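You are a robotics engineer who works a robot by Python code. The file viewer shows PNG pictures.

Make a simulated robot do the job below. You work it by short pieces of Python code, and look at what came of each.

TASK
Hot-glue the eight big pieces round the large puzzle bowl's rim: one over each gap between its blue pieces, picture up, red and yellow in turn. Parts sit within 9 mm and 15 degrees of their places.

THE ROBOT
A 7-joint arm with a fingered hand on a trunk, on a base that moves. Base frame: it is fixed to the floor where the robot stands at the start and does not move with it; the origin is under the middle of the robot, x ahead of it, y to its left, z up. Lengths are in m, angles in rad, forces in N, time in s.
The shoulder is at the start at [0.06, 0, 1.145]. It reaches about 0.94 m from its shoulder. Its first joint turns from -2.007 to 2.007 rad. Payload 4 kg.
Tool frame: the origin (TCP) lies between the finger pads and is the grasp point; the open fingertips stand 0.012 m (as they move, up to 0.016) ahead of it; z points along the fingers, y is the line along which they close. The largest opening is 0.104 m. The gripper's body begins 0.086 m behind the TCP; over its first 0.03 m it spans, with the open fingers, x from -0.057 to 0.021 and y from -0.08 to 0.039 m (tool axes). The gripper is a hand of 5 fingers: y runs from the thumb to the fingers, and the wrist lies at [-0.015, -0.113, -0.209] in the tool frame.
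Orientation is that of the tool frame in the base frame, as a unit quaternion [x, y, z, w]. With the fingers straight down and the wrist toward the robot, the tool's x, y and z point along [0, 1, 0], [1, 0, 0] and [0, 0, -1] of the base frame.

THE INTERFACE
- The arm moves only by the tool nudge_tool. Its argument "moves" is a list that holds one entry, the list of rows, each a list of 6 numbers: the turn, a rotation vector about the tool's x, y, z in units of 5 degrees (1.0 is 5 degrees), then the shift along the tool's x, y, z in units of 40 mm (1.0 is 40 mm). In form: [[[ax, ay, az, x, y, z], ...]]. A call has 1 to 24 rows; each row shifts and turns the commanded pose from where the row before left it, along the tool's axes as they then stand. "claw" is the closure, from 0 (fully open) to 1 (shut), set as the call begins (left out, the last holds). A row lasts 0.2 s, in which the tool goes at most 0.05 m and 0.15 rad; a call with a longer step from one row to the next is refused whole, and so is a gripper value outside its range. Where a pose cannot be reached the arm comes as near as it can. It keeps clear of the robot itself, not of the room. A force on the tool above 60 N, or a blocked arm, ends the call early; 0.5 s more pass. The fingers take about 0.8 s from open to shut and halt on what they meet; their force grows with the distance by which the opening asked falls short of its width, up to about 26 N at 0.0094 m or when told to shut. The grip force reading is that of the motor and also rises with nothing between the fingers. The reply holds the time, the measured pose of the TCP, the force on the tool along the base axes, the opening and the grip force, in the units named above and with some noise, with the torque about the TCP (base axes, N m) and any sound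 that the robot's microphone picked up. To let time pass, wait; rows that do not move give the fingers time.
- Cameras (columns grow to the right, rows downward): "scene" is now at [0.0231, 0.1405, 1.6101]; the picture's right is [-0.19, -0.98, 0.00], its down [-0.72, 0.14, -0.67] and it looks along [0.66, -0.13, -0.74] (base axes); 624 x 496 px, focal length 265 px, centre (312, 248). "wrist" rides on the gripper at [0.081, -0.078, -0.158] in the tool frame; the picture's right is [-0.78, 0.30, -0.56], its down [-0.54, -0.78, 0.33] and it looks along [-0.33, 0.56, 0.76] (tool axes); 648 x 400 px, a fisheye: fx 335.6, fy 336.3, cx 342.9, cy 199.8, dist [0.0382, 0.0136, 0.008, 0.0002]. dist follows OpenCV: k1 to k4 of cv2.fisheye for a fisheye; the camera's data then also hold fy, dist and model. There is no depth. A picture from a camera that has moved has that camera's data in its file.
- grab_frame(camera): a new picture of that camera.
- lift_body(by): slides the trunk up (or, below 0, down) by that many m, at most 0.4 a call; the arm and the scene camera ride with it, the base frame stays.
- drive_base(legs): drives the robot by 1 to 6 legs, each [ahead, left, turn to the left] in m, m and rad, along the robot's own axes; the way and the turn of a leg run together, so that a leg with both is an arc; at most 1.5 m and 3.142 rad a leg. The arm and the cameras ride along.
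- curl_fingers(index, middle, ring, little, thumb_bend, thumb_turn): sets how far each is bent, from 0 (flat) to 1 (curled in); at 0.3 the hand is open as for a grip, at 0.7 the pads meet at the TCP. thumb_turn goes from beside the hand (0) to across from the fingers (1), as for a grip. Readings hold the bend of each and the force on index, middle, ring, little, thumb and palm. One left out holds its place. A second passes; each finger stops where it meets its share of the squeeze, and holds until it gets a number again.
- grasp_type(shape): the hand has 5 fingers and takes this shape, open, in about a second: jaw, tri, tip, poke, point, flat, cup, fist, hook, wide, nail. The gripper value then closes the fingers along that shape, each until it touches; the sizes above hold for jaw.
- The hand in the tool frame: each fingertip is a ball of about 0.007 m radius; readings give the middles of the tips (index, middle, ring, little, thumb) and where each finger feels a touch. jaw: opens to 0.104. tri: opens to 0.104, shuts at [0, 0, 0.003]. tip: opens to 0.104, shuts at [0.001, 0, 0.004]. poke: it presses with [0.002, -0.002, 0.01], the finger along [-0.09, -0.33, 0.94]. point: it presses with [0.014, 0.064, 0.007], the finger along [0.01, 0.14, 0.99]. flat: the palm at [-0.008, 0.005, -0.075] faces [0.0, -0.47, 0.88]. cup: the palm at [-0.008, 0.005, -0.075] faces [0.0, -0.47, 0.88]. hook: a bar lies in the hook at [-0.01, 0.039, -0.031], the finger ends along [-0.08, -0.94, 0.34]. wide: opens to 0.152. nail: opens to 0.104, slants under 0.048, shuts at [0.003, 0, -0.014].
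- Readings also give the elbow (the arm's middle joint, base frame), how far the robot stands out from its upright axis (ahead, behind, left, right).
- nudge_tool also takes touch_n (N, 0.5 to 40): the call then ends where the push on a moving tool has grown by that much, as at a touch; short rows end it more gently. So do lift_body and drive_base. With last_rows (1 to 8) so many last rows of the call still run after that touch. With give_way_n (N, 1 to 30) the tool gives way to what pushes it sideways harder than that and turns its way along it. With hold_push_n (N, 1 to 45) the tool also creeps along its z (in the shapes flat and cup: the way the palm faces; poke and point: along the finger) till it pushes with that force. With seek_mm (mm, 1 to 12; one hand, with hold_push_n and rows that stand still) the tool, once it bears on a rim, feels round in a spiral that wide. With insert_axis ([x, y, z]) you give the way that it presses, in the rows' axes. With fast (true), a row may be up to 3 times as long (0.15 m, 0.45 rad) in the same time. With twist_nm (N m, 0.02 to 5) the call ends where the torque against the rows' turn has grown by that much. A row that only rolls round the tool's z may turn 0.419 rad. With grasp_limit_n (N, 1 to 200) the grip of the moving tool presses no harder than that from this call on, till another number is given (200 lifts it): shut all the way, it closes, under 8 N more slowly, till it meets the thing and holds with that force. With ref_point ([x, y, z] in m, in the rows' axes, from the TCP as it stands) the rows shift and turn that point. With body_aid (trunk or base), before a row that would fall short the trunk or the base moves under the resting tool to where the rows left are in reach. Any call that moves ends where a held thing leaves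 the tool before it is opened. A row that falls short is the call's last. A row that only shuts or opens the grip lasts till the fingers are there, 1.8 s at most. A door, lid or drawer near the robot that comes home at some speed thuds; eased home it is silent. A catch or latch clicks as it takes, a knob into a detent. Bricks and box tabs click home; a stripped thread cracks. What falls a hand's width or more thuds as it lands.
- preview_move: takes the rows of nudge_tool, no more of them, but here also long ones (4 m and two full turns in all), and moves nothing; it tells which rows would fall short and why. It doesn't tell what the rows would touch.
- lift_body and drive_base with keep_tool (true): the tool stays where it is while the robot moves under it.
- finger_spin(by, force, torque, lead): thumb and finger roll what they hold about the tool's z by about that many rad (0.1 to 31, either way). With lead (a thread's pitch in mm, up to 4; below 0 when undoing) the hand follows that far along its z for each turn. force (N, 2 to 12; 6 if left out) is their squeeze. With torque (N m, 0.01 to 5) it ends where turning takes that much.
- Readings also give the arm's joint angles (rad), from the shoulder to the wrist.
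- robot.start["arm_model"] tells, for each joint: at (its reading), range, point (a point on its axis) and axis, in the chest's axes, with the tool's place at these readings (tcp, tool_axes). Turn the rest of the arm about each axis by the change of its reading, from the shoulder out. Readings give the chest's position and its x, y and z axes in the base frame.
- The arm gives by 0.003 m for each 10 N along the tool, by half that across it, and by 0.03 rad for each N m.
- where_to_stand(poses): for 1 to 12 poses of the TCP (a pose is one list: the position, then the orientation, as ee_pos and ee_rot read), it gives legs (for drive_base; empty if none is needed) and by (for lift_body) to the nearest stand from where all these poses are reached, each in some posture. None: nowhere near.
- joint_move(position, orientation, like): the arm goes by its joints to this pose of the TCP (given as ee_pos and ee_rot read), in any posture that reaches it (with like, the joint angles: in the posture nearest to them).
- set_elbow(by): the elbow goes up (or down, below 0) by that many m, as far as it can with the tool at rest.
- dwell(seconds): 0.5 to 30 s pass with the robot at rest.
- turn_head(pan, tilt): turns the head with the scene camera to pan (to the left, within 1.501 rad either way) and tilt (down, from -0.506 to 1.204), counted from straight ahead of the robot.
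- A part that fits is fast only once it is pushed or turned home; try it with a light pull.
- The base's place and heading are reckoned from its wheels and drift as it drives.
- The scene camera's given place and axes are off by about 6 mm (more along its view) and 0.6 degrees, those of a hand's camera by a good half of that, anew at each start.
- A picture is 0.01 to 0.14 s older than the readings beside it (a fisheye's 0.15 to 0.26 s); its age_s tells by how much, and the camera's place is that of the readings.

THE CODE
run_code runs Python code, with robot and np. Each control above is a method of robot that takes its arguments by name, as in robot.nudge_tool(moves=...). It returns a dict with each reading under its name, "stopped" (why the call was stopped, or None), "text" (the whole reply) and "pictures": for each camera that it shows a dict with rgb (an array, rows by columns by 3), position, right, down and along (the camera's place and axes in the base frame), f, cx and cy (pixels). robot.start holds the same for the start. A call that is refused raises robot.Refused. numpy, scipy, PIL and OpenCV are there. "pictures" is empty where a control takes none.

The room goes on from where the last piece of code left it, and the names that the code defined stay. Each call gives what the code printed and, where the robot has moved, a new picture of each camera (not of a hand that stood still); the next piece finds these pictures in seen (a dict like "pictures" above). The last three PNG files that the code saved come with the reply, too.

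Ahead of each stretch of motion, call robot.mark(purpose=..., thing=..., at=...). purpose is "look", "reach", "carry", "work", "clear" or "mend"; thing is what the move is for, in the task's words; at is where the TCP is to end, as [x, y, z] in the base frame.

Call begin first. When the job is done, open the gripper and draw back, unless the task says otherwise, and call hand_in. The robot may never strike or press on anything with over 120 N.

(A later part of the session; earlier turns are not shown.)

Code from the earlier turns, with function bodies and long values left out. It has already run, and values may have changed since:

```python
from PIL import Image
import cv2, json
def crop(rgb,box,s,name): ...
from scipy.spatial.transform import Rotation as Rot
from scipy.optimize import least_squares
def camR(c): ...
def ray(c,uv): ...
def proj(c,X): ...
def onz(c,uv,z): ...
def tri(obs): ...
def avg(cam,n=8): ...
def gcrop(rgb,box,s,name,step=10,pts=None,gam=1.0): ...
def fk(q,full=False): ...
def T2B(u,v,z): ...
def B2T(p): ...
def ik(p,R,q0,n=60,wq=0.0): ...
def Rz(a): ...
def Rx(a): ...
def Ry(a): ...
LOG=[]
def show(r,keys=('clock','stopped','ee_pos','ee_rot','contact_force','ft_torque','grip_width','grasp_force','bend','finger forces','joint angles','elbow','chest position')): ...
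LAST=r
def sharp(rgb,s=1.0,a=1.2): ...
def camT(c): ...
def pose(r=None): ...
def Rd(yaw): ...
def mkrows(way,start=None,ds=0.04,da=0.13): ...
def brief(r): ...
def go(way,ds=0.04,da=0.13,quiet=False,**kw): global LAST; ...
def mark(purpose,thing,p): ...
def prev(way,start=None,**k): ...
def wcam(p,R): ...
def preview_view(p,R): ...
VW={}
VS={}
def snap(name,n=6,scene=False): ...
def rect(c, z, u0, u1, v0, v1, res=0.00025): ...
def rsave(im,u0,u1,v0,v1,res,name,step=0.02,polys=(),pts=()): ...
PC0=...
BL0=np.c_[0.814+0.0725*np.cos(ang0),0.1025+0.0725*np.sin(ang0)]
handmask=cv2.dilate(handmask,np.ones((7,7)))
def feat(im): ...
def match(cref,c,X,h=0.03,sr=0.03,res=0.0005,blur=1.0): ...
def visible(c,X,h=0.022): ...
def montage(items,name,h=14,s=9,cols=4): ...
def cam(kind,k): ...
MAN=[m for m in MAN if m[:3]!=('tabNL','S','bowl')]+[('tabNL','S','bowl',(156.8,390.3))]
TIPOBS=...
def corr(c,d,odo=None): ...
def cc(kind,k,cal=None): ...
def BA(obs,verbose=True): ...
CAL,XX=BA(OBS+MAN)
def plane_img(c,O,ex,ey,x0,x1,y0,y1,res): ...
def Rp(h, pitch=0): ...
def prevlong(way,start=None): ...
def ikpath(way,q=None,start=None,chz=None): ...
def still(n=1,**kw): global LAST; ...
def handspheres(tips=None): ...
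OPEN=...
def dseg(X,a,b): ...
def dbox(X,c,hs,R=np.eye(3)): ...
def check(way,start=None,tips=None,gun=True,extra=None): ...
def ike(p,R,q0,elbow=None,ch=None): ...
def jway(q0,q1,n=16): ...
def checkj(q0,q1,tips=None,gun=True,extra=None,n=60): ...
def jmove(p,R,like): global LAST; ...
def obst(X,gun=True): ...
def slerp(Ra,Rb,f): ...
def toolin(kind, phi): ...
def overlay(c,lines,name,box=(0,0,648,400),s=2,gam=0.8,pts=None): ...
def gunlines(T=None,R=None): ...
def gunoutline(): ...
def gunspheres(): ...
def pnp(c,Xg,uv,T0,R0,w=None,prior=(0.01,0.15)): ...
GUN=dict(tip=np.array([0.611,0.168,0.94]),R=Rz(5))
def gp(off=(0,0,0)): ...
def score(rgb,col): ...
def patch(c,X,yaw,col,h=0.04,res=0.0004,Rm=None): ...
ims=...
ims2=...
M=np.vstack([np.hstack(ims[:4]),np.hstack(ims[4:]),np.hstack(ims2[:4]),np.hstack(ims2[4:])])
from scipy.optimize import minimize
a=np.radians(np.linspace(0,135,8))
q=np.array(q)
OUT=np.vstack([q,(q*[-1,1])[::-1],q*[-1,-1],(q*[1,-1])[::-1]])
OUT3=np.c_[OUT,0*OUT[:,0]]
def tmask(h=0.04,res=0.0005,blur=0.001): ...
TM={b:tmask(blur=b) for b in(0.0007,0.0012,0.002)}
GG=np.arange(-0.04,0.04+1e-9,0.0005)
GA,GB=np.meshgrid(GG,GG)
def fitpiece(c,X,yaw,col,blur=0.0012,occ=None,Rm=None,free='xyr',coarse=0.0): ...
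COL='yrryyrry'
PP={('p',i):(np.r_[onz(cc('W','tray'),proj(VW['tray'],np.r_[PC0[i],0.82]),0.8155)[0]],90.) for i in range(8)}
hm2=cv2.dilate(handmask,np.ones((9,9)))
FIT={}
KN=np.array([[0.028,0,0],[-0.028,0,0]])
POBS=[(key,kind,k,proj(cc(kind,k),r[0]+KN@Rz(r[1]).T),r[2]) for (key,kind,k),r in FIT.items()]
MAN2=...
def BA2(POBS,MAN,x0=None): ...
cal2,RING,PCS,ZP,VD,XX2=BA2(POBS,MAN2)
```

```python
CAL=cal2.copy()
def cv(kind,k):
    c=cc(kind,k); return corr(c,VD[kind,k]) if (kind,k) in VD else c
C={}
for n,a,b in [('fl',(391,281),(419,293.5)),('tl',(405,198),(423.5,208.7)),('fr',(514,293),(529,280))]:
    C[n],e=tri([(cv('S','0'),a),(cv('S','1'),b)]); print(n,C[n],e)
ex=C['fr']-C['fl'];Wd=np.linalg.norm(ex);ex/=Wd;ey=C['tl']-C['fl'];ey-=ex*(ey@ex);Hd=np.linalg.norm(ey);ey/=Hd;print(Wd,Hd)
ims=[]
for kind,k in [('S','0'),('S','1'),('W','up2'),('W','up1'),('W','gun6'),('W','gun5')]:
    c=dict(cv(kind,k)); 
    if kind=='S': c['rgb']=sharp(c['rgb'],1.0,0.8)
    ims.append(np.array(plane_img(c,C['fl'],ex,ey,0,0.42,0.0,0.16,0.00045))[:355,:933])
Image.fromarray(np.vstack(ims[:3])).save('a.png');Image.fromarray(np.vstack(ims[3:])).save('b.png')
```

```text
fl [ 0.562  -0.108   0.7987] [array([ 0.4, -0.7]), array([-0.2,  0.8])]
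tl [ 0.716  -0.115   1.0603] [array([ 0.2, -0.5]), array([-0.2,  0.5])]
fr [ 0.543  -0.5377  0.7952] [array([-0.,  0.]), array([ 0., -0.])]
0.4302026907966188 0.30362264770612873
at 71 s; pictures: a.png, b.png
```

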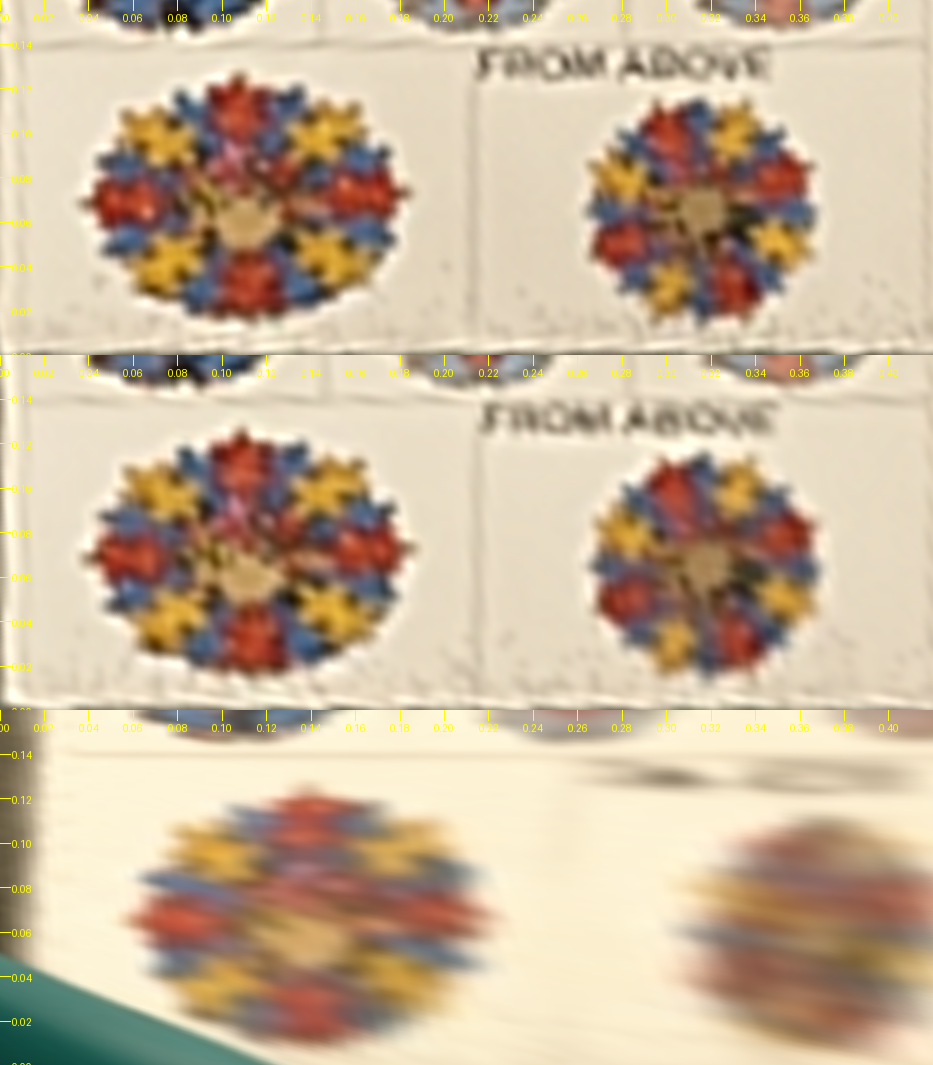

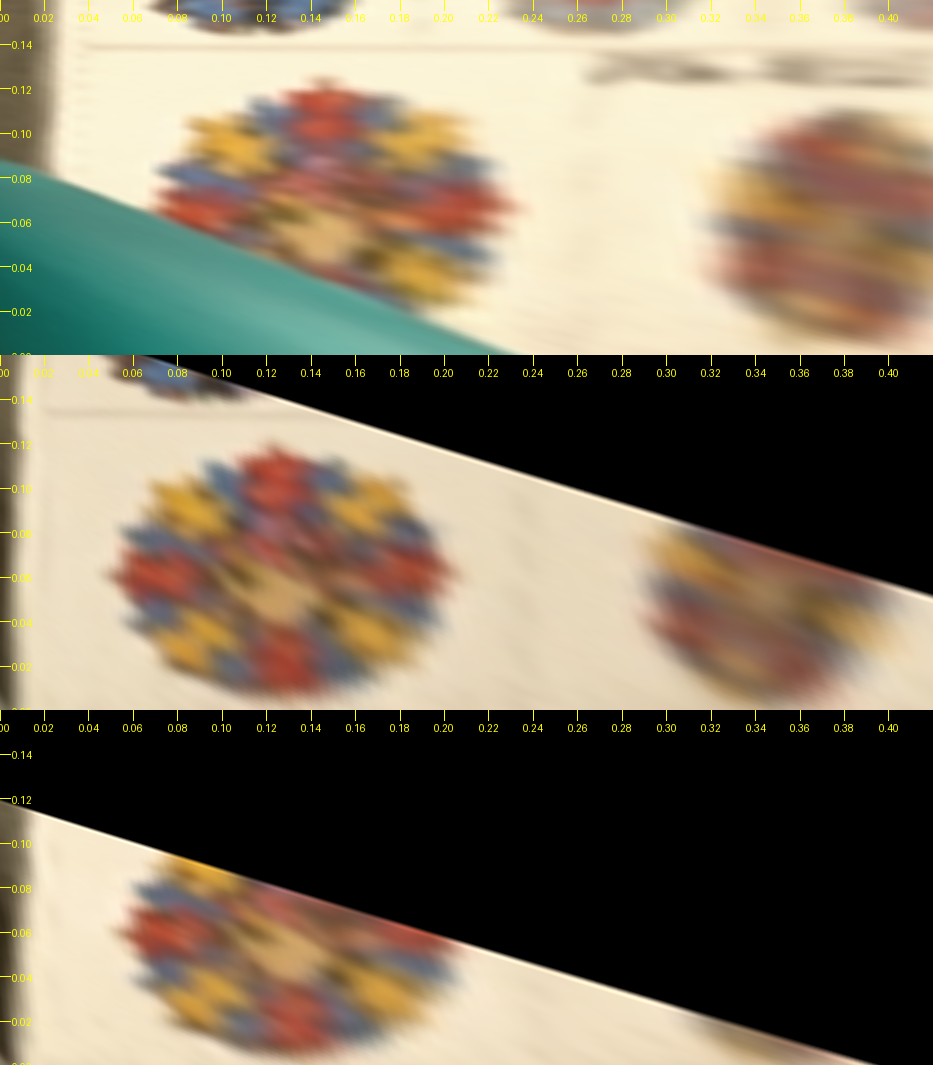

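```python
from scipy.ndimage import gaussian_filter, map_coordinates
res_=0.0005; gg=np.arange(-0.14,0.14+1e-9,res_)
def ringmask(r,angs,dyaw=0):
    m=np.zeros((len(gg),len(gg)),np.uint8)
    for a in angs:
        P_=(np.array([r,0,0])+OUT3@Rz(dyaw).T)@Rz(a).T; cv2.fillPoly(m,[np.round((P_[:,:2]+0.14)/res_*16).astype(np.int32)],255,lineType=cv2.LINE_AA,shift=4)
    return m.astype(np.float32)/255
MB=ringmask(0.078,22.5+45*np.arange(8)); MU=ringmask(0.074,45*np.arange(8))
def cardfit(c,ctr,sx,sy,rot,dz,ss=4):
    O=C['fl']+ctr[0]*ex+ctr[1]*ey; px=proj(c,[O+a*ex+b*ey for a in(-sx*.135,sx*.135) for b in(-sy*.135,sy*.135)])
    x0,y0=np.floor(px.min(0)).astype(int);x1,y1=np.ceil(px.max(0)).astype(int)
    xs=(np.arange((x1-x0)*ss)+.5)/ss-.5+x0;ys=(np.arange((y1-y0)*ss)+.5)/ss-.5+y0;Xg,Yg=np.meshgrid(xs,ys)
    d=ray(c,np.c_[Xg.ravel(),Yg.ravel()]);n=np.cross(ex,ey);P_=c['position']+d*(((O-c['position'])@n)/(d@n))[:,None]-O;A,B_=P_@ex,P_@ey
    img=c['rgb'][y0:y1,x0:x1].astype(float)
    def model(x,full=False):
        a=(A-x[0]*1e-3)/(sx*(1+x[2]*.01));b=(B_-x[1]*1e-3)/(sy*(1+x[3]*.01));a=a+x[6]*.01*b
        def look(m,dzz):
            bb=b-dzz; w=1-x[5]*.1*bb; Q=np.c_[a/w,bb/w,0*a]@Rz(rot+x[4]); return map_coordinates(m,[(Q[:,1]+.14)/res_,(Q[:,0]+.14)/res_],order=1),np.hypot(Q[:,0],Q[:,1])
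        r=0.08+x[7]*1e-3; mr,rr=look(ringmask(r,90*np.arange(4),x[8]),dz);my,_=look(ringmask(r,45+90*np.arange(4),x[8]),dz);mb,_=look(MB,0)
        top=np.clip(mr+my,0,1);mb=mb*(1-top);dk=(1-top-mb)*np.clip((0.097-rr)/0.002,0,1);bg=1-top-mb-dk
        L=[gaussian_filter(m.reshape(Xg.shape),ss*(0.6+0.05*x[9])).reshape(y1-y0,ss,x1-x0,ss).mean((1,3)) for m in(mr,my,mb,dk,bg)]
        return np.stack(L,-1),rr.reshape(y1-y0,ss,x1-x0,ss).mean((1,3))
    L,rr=model(np.zeros(10));sel=(rr>0.06)&(rr<0.13)
    def f(x):
        L,_=model(x);M=L[sel];co=np.linalg.lstsq(M,img[sel],rcond=None)[0];return (M@co-img[sel]).ravel()
    s=least_squares(f,np.zeros(10),diff_step=None,x_scale=1,jac=lambda x:np.stack([(f(x+0.3*e)-f(x-0.3*e))/0.6 for e in np.eye(10)],1),max_nfev=15)
    return s.x,np.sqrt((s.fun**2).mean())
for k in('0','1'):
    print(k,'persp',cardfit(cv('S',k),(0.11,0.068),0.63,0.48,2,0.003))
    print(k,'above',cardfit(cv('S',k),(0.317,0.065),0.465,0.465,22.5,0.0))
```

```text
0 persp (array([ 0.6524,  1.2673,  3.1188,  4.0232,  0.5399,  2.0153,  0.5461,  2.4938, -0.0394,  0.2279]), np.float64(14.03011764132134))
0 above (array([-1.7425, -0.0551,  0.6582, -0.2541, -0.0686,  0.5026,  0.6569,  3.3527, -0.4726, -0.521 ]), np.float64(10.478151296114342))
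1 persp (array([ 2.3023,  1.1312,  3.0799,  4.8412,  0.4056,  2.5489,  1.086 ,  2.4795, -0.9328,  0.4507]), np.float64(13.606598480415778))
1 above (array([ 0.4056, -0.3611,  0.7962, -1.3472, -0.1886,  0.6143,  0.7669,  3.2849, -0.4158, -0.1643]), np.float64(9.012845042167191))
at 71 s; pictures: none, as the robot has not moved
```

```python
BC=RING[:3].copy(); PH=np.degrees(RING[4])+22.5; RP=0.0825
mt=ringmask(RP,[0]); ov=((mt>0.5)&(MB>0.5)).astype(np.uint8); dt=cv2.distanceTransform(ov,cv2.DIST_L2,5)*res_
Ug,Vg=np.meshgrid(gg,gg)
for nm,sel in(('inner',(Ug<0.08)&(Vg>0)),('outer',(Ug>0.082)&(Vg>0))):
    i=np.argmax(dt*sel); print(nm,Ug.ravel()[i].round(4),Vg.ravel()[i].round(4),dt.ravel()[i].round(4))
im=np.stack([mt*200,ov*200,MB*255],-1).astype(np.uint8)[180:380,340:540]; Image.fromarray(im).resize((800,800)).save('a.png')
c=cv('W','over'); gcrop(sharp(c['rgb']),(170,220,390,345),5.5,'b.png',10,gam=0.8)
```

```text
inner 0.0675 0.009 0.0065
outer 0.093 0.019 0.0053
at 71 s; pictures: a.png, b.png
```

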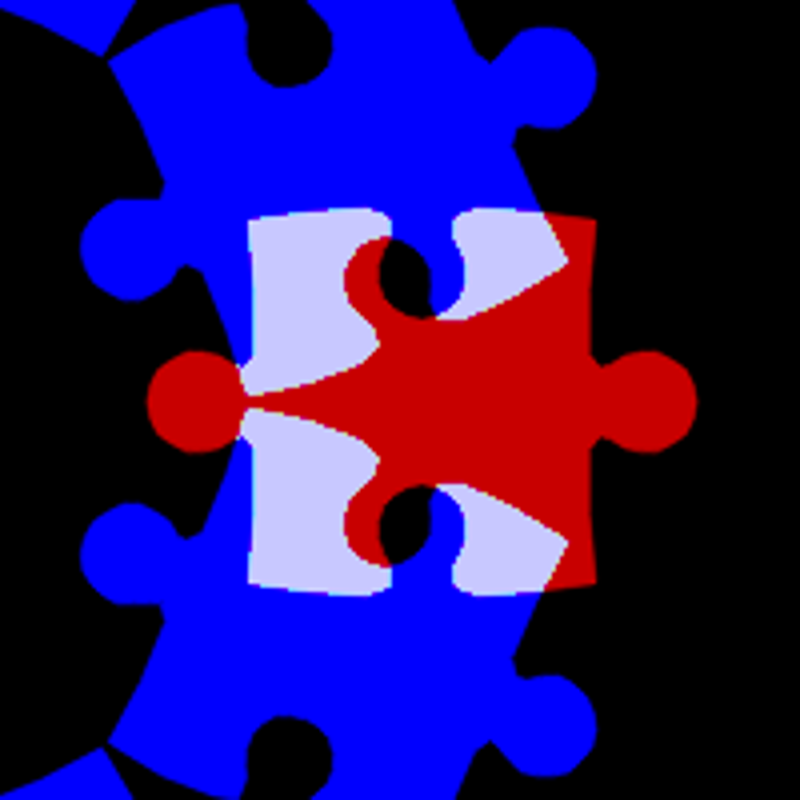

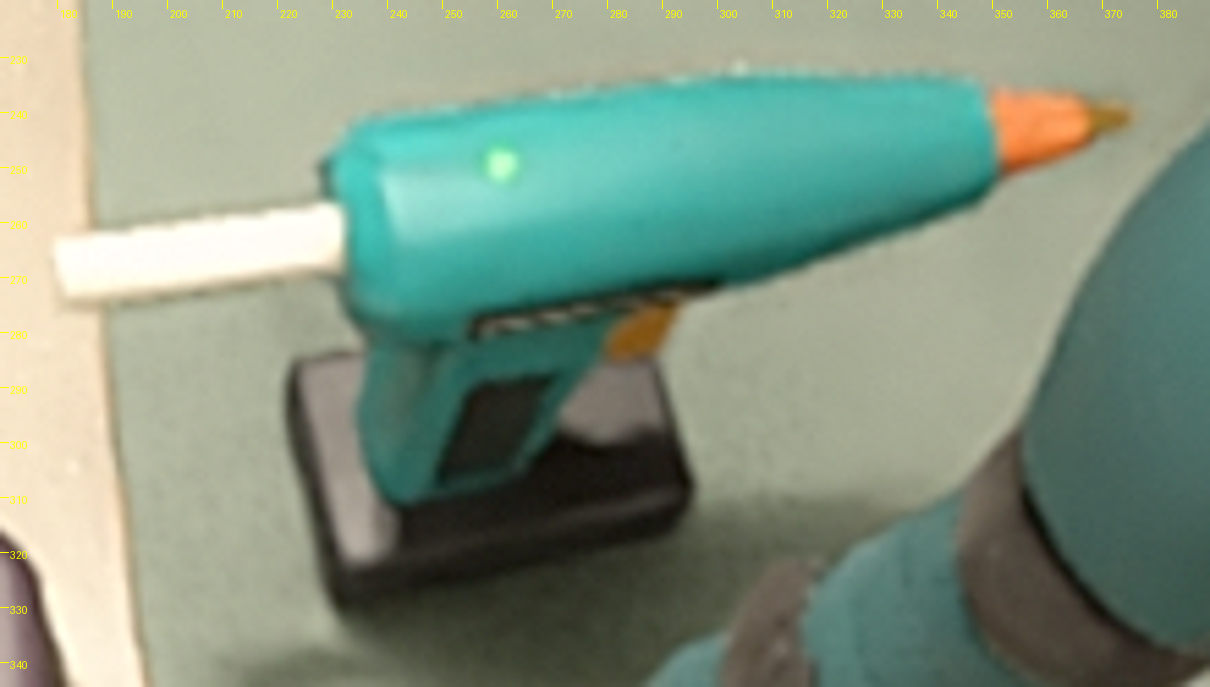

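```python
c=cv('W','over');cu=cv('W','up2')
print(tri([(c,(260.7,249.3)),(cu,(202,155.3))]),tri([(c,(180.3,268)),(cu,(277.5,102.5))]))
def fitstand(obs,T0,h0):
    def f(x): return np.concatenate([(proj(c,np.r_[x[:2],0.94]+np.array(X)@Rz(x[2]).T)[0]-uv) for c,X,uv in obs])
    s=least_squares(f,np.r_[T0[:2],h0],x_scale=[.001,.001,1]); print('stand fit',s.x,s.fun.round(1)); return dict(tip=np.r_[s.x[:2],0.94],R=Rz(s.x[2]))
LED=[-0.133,0,0.0205]
GUN=fitstand([(c,[0,0,0],(375.5,240.7)),(c,LED,(260.7,249.3)),(c,[-0.204,0,0],(180.3,268)),(cu,LED,(202,155.3)),(cu,[-0.204,0,0],(277.5,102.5))],GUN['tip'],5)
pre,Rpre=gp((0,-0.06,0.016))
way=[((0.495,0.04,1.0),slerp(Rd(70),Rpre,0.7)),(pre+[0,-0.015,0.02],Rpre),(pre,Rpre,0.02)]
check(way,tips=OPEN); print(prevlong(way))
mark('reach','glue gun',pre)
go(way,claw=0.0)
c=snap('pre1',n=4,scene=True)
overlay(cc('W','pre1'),gunlines(),'a.png')
```

```text
(array([0.4797, 0.1586, 0.9594]), [array([-1. , -0.3]), array([-1.2,  1.1])]) (array([0.4091, 0.1557, 0.9408]), [array([-1.8, -1.3]), array([-1.7,  2.2])])
stand fit [0.6123 0.1672 3.2634] [ 0.2  0.4 -1.2 -2.  -2.3 -0.7 -1.3 -0.7 -1.   2.8]
 seg 0 {}
 seg 1 {}
 seg 2 {}
every row is in reach
t=73.9 stop=None p=[0.4893 0.1014 0.8865] ypr=[  6.2 -10.5  75. ] F=[0.9 0.1 0.3] w=0.0966 gf=0.1 bend=[0.32, 0.31, 0.3, 0.3, 0.34, 0.97] ff=[0.0, 0.0, 0.0, 0.0, 0.0, 0.0]
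   q=[1.421, 1.372, 0.469, 1.698, 0.71, 1.222, -1.471] elbow=[ 0.2317 -0.121   1.2161] chest=[0.1259 0.2175 1.147 ]
   err mm [-0.5  0.6  0.5] deg [0.21 0.16 0.08]
at 74 s; pictures: scene, wrist, a.png
```

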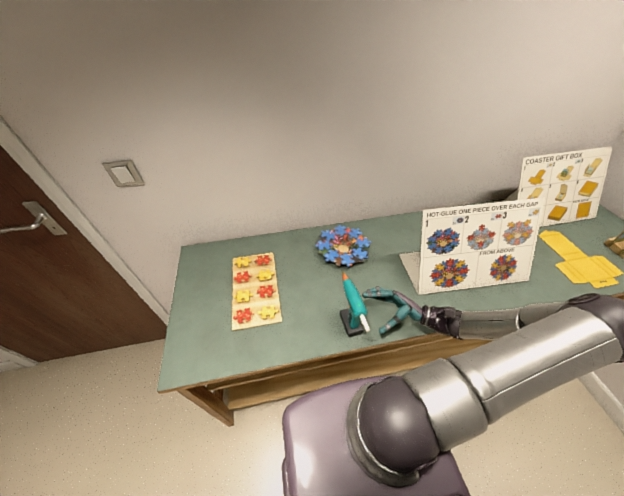

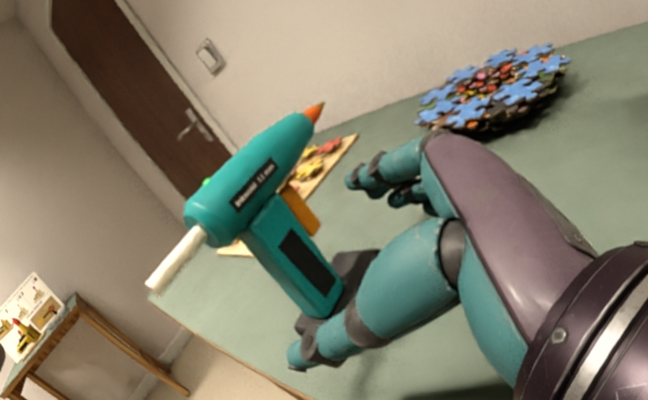

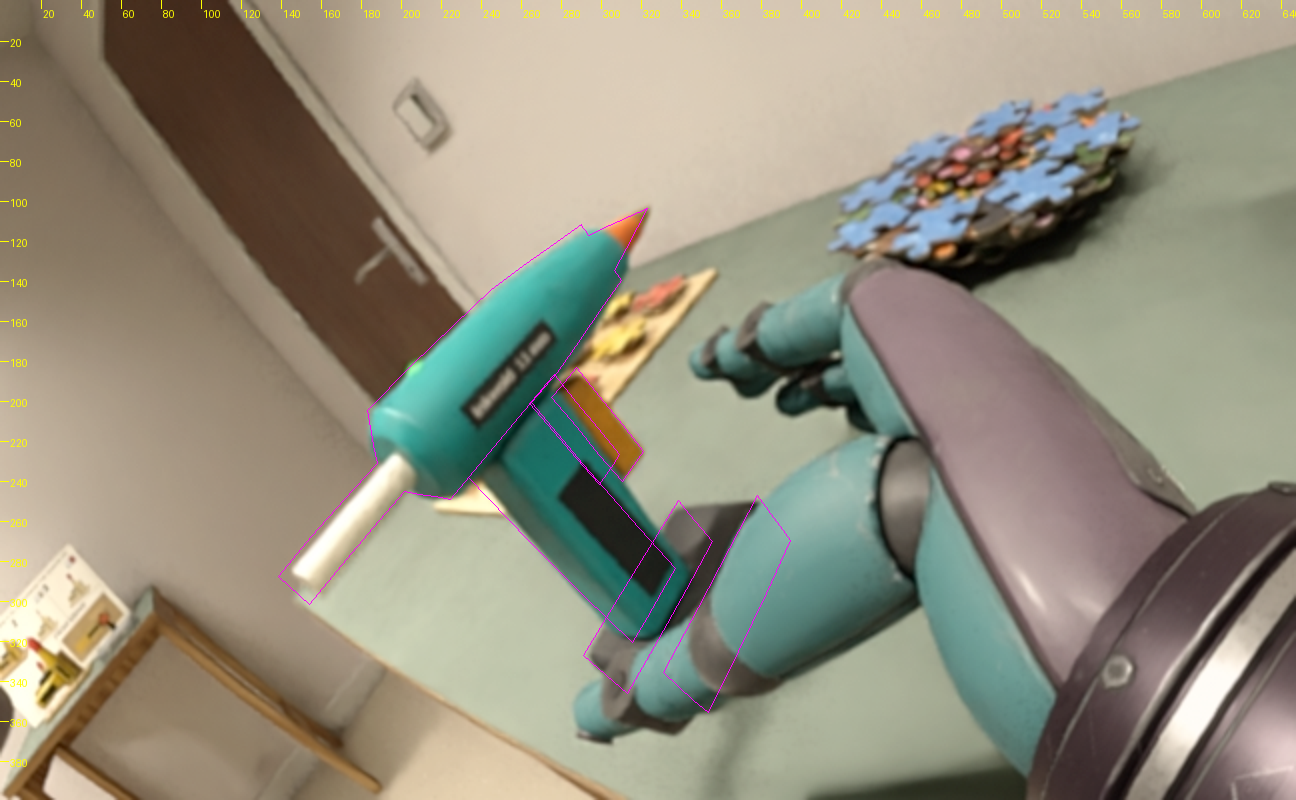

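```python
Pg,Rg=gp()
mark('reach','glue gun',Pg)
go([(Pg+[0,-0.02,0.005],Rg,0.02),(Pg,Rg,0.01)])
p,R=pose()
tg=(p+np.array(LAST['fingertips'])@R.T-GUN['tip'])@GUN['R']+[0,0,0.14]; print(tg)
c=snap('grip0',n=3)
overlay(cc('W','grip0'),gunlines(),'a.png',pts=p+np.array(LAST['fingertips'])@R.T)
```

```text
t=75.9 stop=None p=[0.4869 0.1618 0.8696] ypr=[  5.7 -11.   74.9] F=[-0.1 -0.2  0.7] w=0.0957 gf=0.1 bend=[0.3, 0.31, 0.3, 0.3, 0.34, 0.97] ff=[0.0, 0.0, 0.0, 0.0, 0.0, 0.1]
   q=[1.419, 1.435, 0.494, 1.824, 0.744, 1.065, -1.592] elbow=[ 0.2342 -0.1247  1.1923] chest=[0.1258 0.2177 1.147 ]
   err mm [ 0.5  1.1 -0.4] deg [ 0.17 -0.33 -0.39]
[[-0.0691  0.0091  0.0855]
 [-0.0656  0.0053  0.0687]
 [-0.0618 -0.0024  0.0551]
 [-0.0609 -0.0249  0.0443]
 [-0.185  -0.0001  0.0577]]
at 76 s; pictures: scene, wrist, a.png
```

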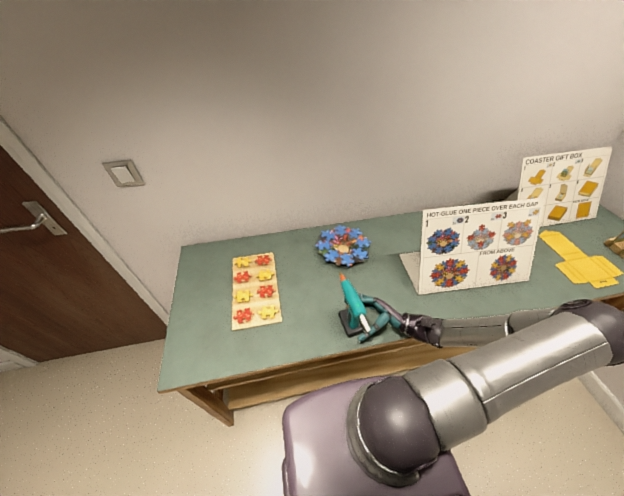

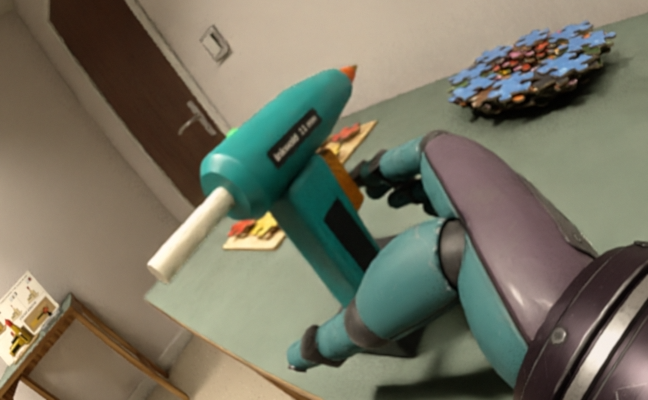

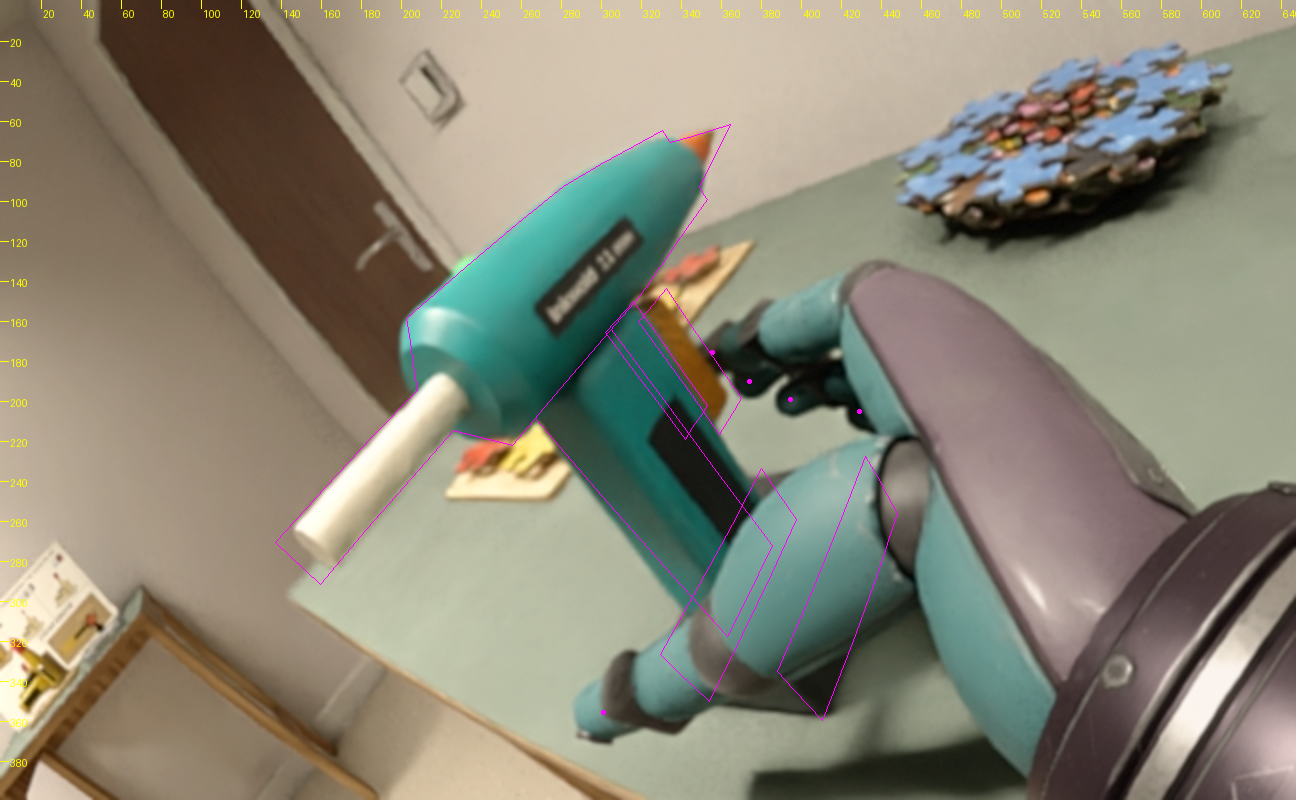

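```python
c=cv('W','grip0'); gcrop(sharp(c['rgb']),(250,50,450,260),5.5,'a.png',10,gam=0.55)
c0=cv('W','pre1'); gcrop(sharp(c0['rgb']),(200,90,450,330),4.8,'b.png',10,gam=0.55)
VS['grip0']=camT(avg('scene',8)); gcrop(sharp(VS['grip0']['rgb']),(330,265,450,350),9,'c.png',10,gam=0.7)
```

```text
at 78 s; pictures: a.png, b.png, c.png
```

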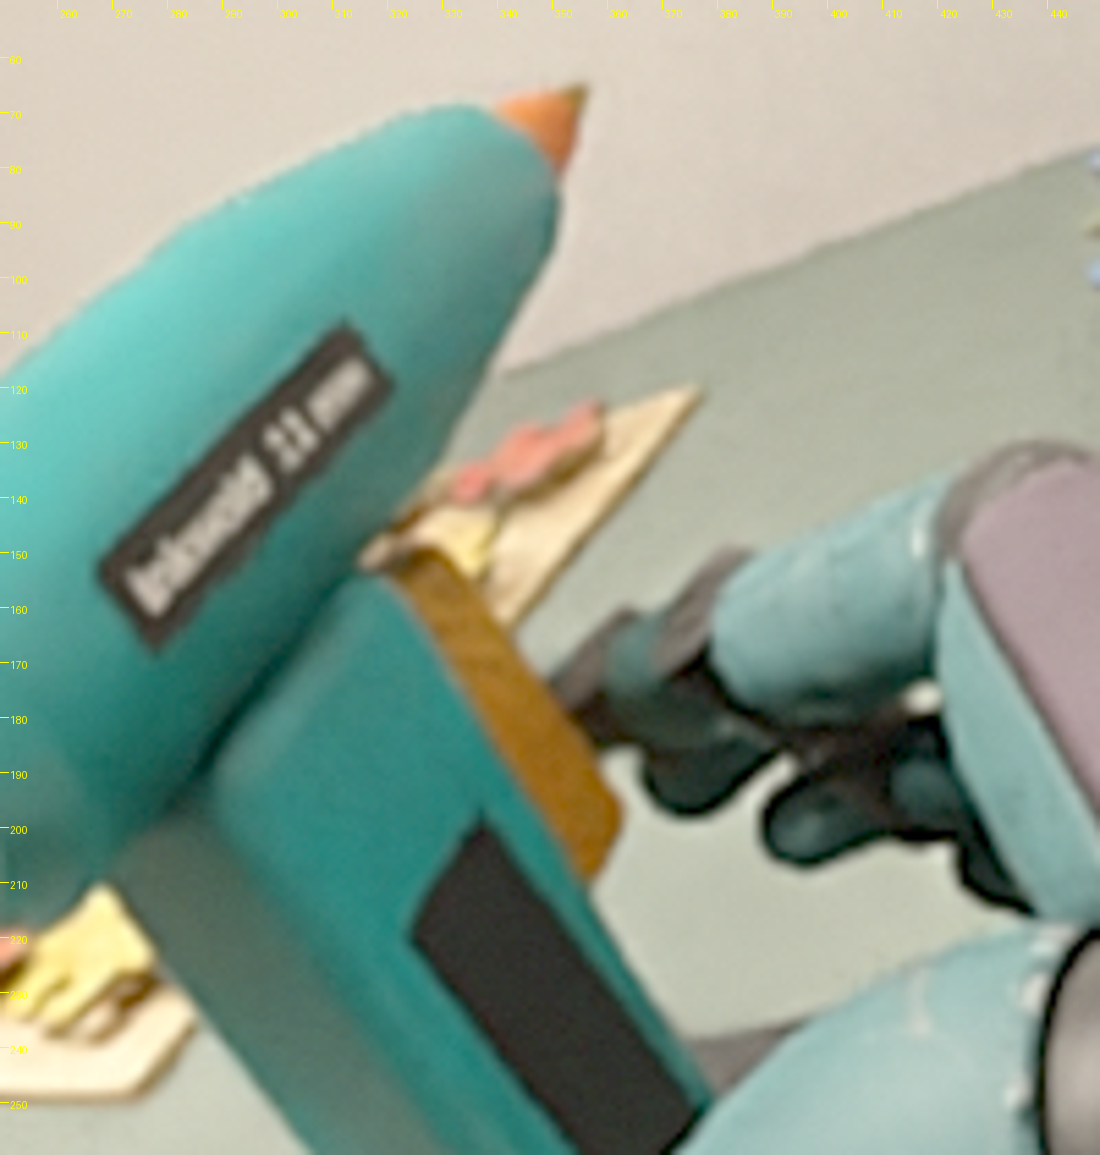

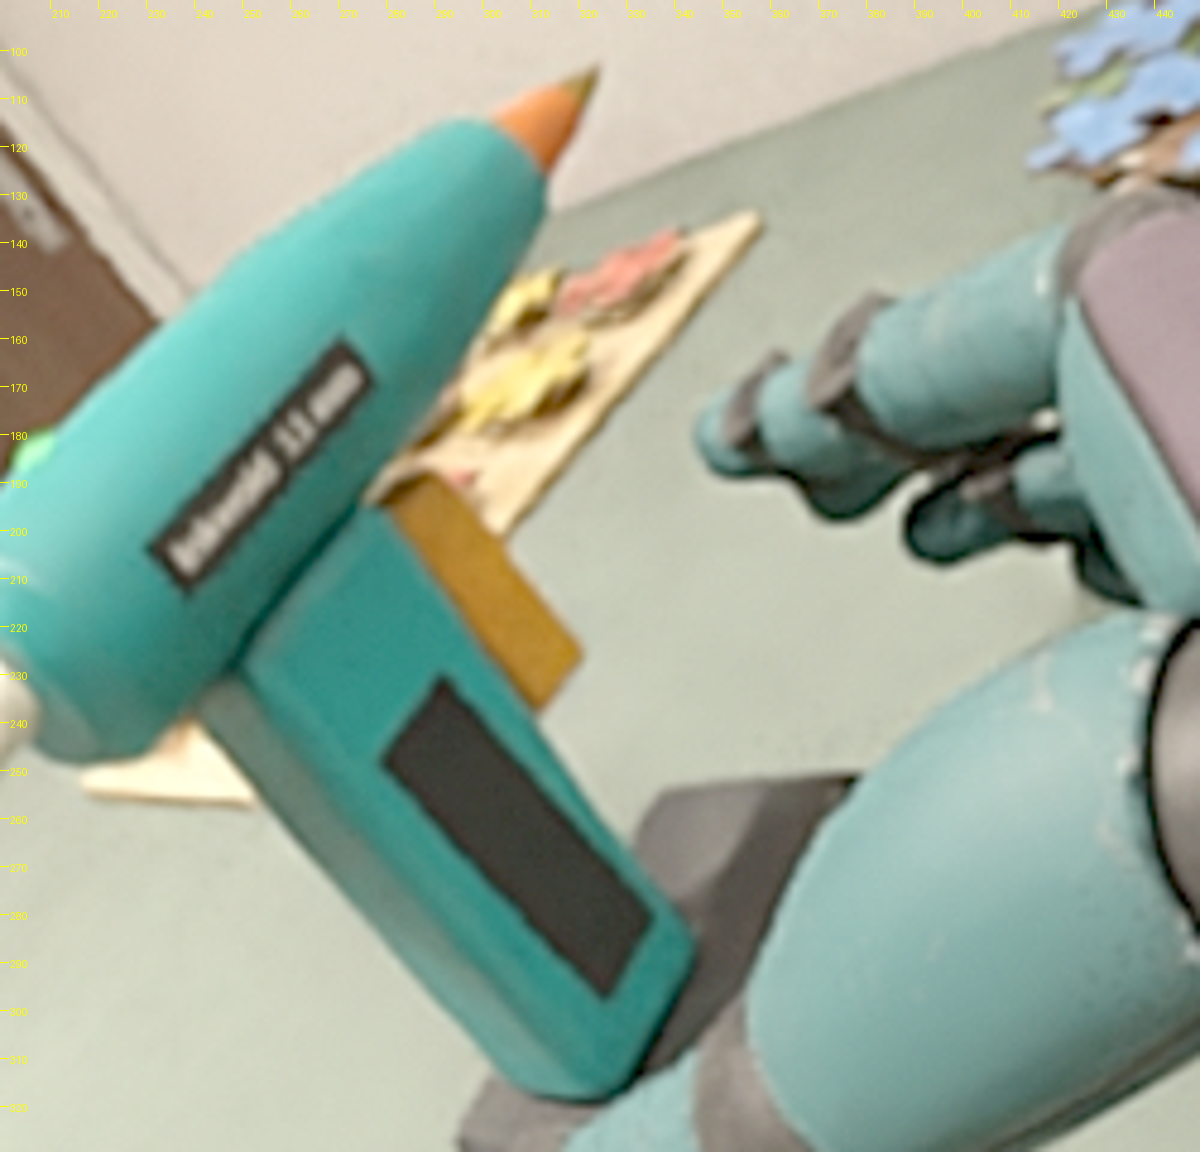

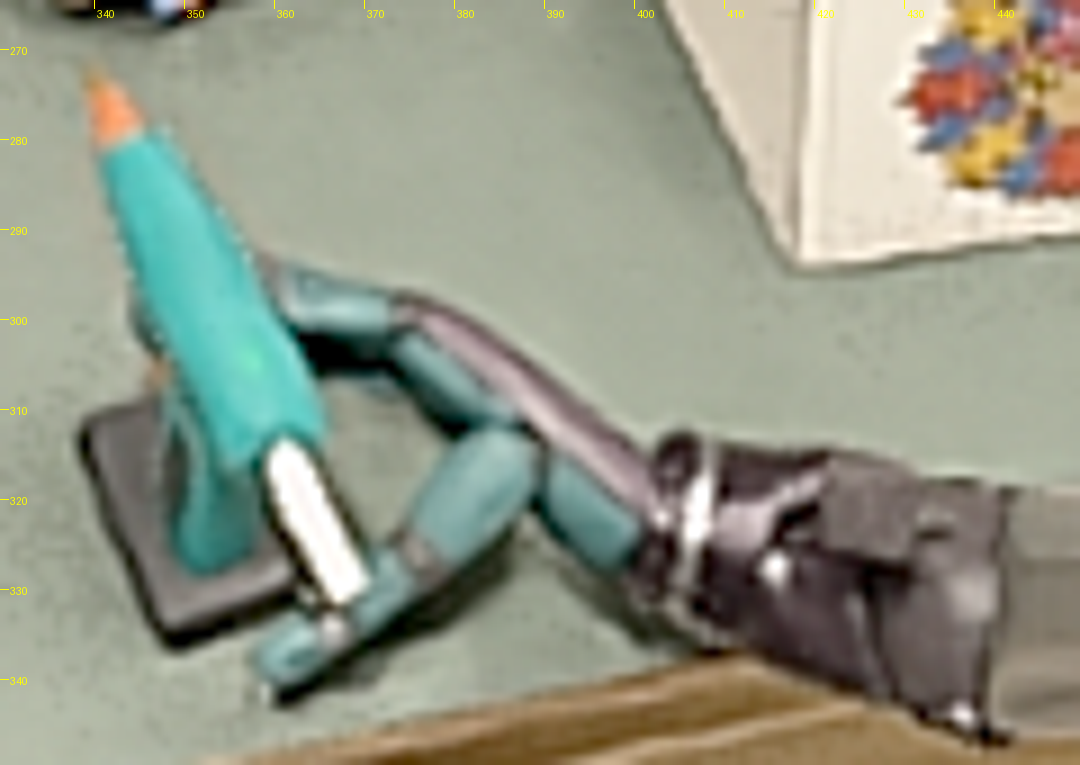

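```python
GF={'tip':[0,0,0],'lFu':[-0.0965,-0.0185,0.0045],'lFl':[-0.0965,-0.0185,-0.004],'lBu':[-0.1365,-0.0185,0.0045],'lBl':[-0.1365,-0.0185,-0.004],'pFT':[-0.1156,-0.0162,-0.0397],'pBT':[-0.133,-0.0162,-0.0397],'pFB':[-0.1156,-0.0162,-0.0945],'pBB':[-0.133,-0.0162,-0.0945],'tFB':[-0.0872,-0.006,-0.063],'tFT':[-0.0872,-0.006,-0.0215],'stick':[-0.204,0,0]}
o0={'tip':(324,103),'lFu':(270.5,159),'lFl':(278,168.5),'lBu':(229.5,203.5),'lBl':(239,213.5),'pFT':(292,229.5),'pBT':(278.5,248),'pFB':(336.5,280.5),'pBB':(325.7,298),'tFB':(321,226),'tFT':(291.5,187.5)}
o1={'tip':(356.3,64.7),'lFu':(312,107),'lFl':(321.7,119.3),'lBu':(266.7,154),'lBl':(277.7,169),'pFT':(337.3,197.7),'pBT':(324,219),'tFB':(363.5,198),'tFT':(330,148.5),'stick':(158,271)}
G1=fitstand([(c0,GF[k],o0[k]) for k in o0],GUN['tip'],3)
cs=cc('S','grip0')
G2=fitstand([(c,GF[k],o1[k]) for k in o1]+[(cs,[0,0,0],(339.3,271.5)),(cs,GF['stick'],(367.7,330))],GUN['tip'],8)
T_,R_,e=pnp(c,[GF[k] for k in o1],[o1[k] for k in o1],G2['tip'],G2['R']); print(T_,Rot.from_matrix(R_).as_euler('ZYX',degrees=True),e.round(1).tolist())
p,R=pose()
for G in(G1,G2):
    print('trigger front bottom in tool',R.T@(G['tip']+G['R']@[-0.0872,0,-0.063]-p),'handle',R.T@(G['tip']+G['R']@[-0.1245,0,-0.077]-p))
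print(LOG[-2]['fingertips'],LOG[-1]['fingertips'])
```

```text
stand fit [0.6121 0.1651 3.4204] [ 0.8 -0.1 -1.8  0.1 -1.3  0.7  0.2 -2.9  0.1 -2.1 -0.1 -0.  -0.9  1.   1.1  1.2  0.9  3.   1.  -0.5 -2.6 -3.5]
stand fit [0.6142 0.1756 5.7786] [ 1.2  0.4 -1.7  0.9 -2.3  1.8  0.5 -3.7  0.9 -3.8  0.5 -2.  -0.9 -0.7  1.4 -0.5 -1.5 -3.8 -3.3  3.7  0.2  0.3 -1.2  1. ]
[0.6159 0.176  0.939 ] [ 4.9993 -0.0594  0.6985] [[2.5, 0.8], [-0.9, 2.7], [-1.7, 3.4], [1.5, -2.0], [1.6, -2.3], [-0.1, -1.2], [-1.6, -0.3], [0.6, -0.3], [-1.2, -3.0], [-0.5, 2.4]]
trigger front bottom in tool [-0.0014  0.0385 -0.0055] handle [-0.0074 -0.0008 -0.0023]
trigger front bottom in tool [-0.0003  0.0415  0.001 ] handle [-0.0067  0.0023  0.0027]
[[0.0056, 0.0549, 0.0045], [-0.0116, 0.0588, 0.0041], [-0.0272, 0.0596, 0.0002], [-0.0433, 0.0575, -0.0188], [-0.0002, -0.0606, 0.0007]] [[0.0059, 0.0587, 0.0034], [-0.0116, 0.0588, 0.0041], [-0.0272, 0.0596, 0.0002], [-0.0433, 0.0575, -0.0188], [-0.0002, -0.0606, 0.0007]]
at 78 s; pictures: none, as the robot has not moved
```

```python
GUN=G2
def curl(**kw):
    global LAST
    r=robot.curl_fingers(**kw); LAST=r; LOG.append(r); brief(r); print('   tips',r['fingertips'],'touch',r.get('touch')); return r
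mark('reach','glue gun',pose()[0])
curl(middle=0.72,ring=0.72,thumb_bend=0.72)
c=snap('grip1',n=3)
overlay(cc('W','grip1'),gunlines(),'a.png')
```

```text
t=79.5 stop=None p=[0.4871 0.162  0.8698] ypr=[  5.7 -11.2  75.1] F=[1.6 0.  0.5] w=0.0562 gf=14.2 bend=[0.31, 0.52, 0.58, 0.3, 0.72, 0.98] ff=[3.5, 4.9, 7.3, 0.1, 12.9, 0.1]
   q=[1.419, 1.438, 0.496, 1.822, 0.744, 1.07, -1.595] elbow=[ 0.2375 -0.1267  1.1947] chest=[0.1259 0.2177 1.147 ]
   tips [[0.0059, 0.0587, 0.0034], [-0.0124, 0.0283, 0.0067], [-0.03, 0.023, 0.0008], [-0.0445, 0.0567, -0.0186], [0.0071, -0.0128, 0.005]] touch [[0.0086, 0.0502, -0.0087], [-0.0107, 0.0242, 0.0056], [-0.0284, 0.0194, 0.0009], None, [0.0048, -0.0079, 0.0053]]
at 80 s; pictures: scene, wrist, a.png
```

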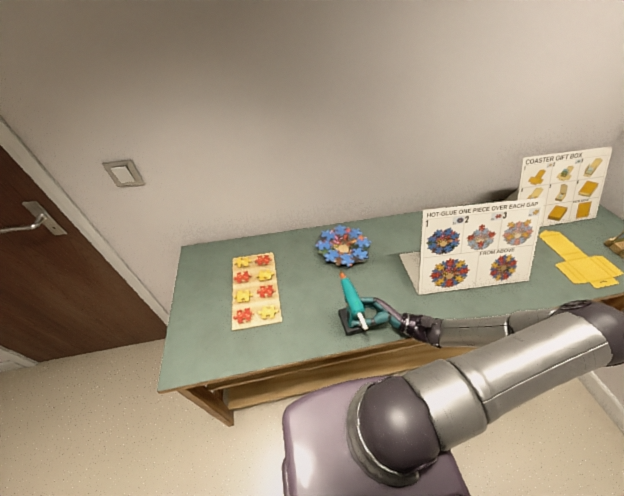

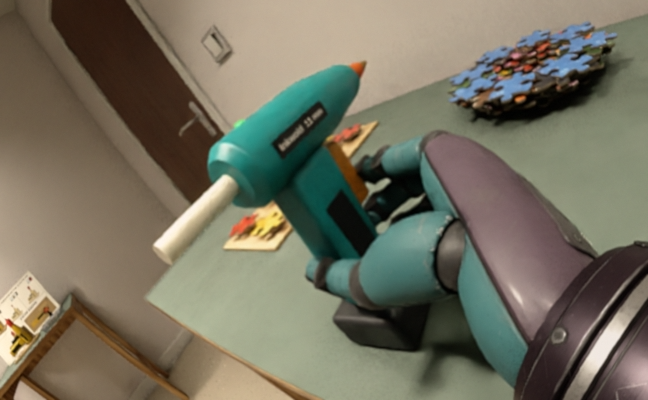

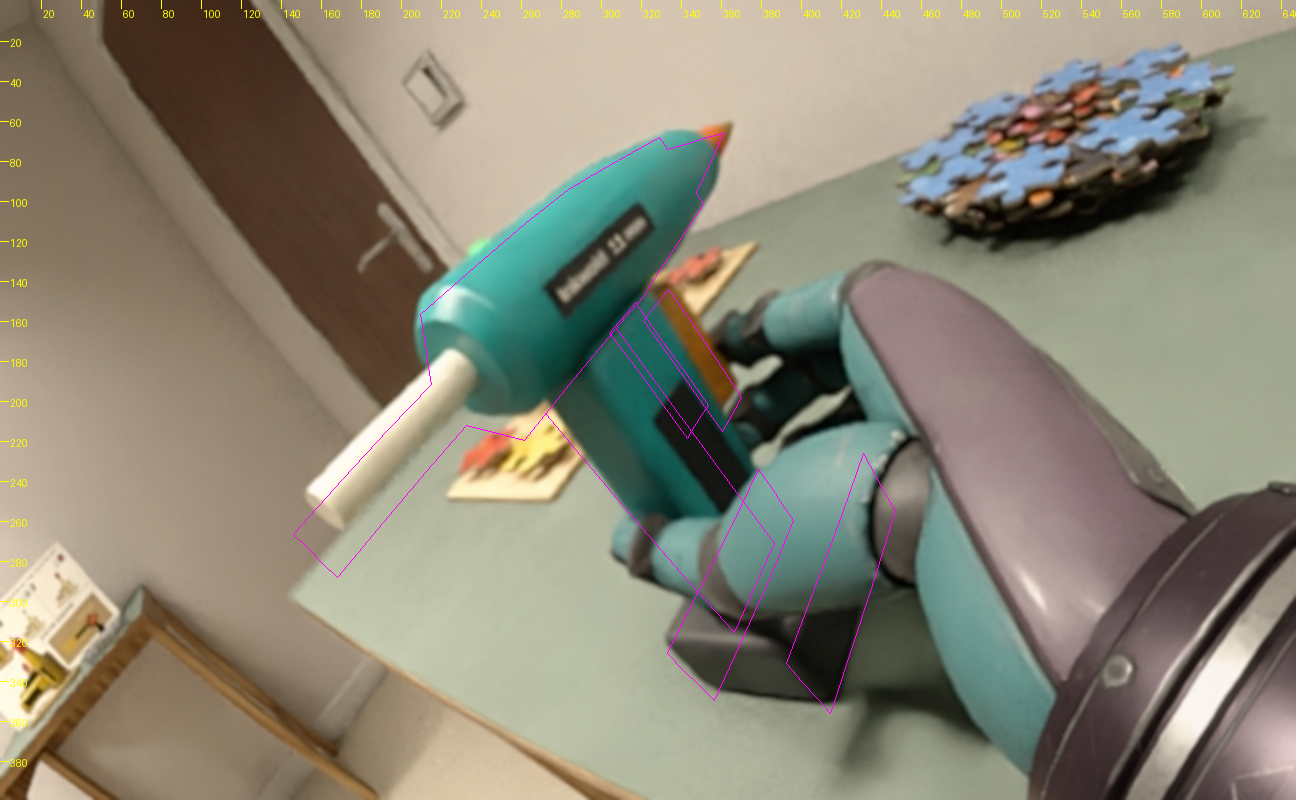

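```python
c=snap('grip1b',n=6,scene=True); c=cv('W','grip1b')
gcrop(sharp(c['rgb']),(250,40,470,260),5,'a.png',10,gam=0.6)
gcrop(sharp(VS['grip1b']['rgb']),(310,255,410,345),10,'b.png',10,gam=0.8)
print(np.abs(VW['grip1b']['rgb'].astype(float)-VW['grip1']['rgb'])[40:300,140:400].max())
```

```text
22.0
at 80 s; pictures: a.png, b.png
```

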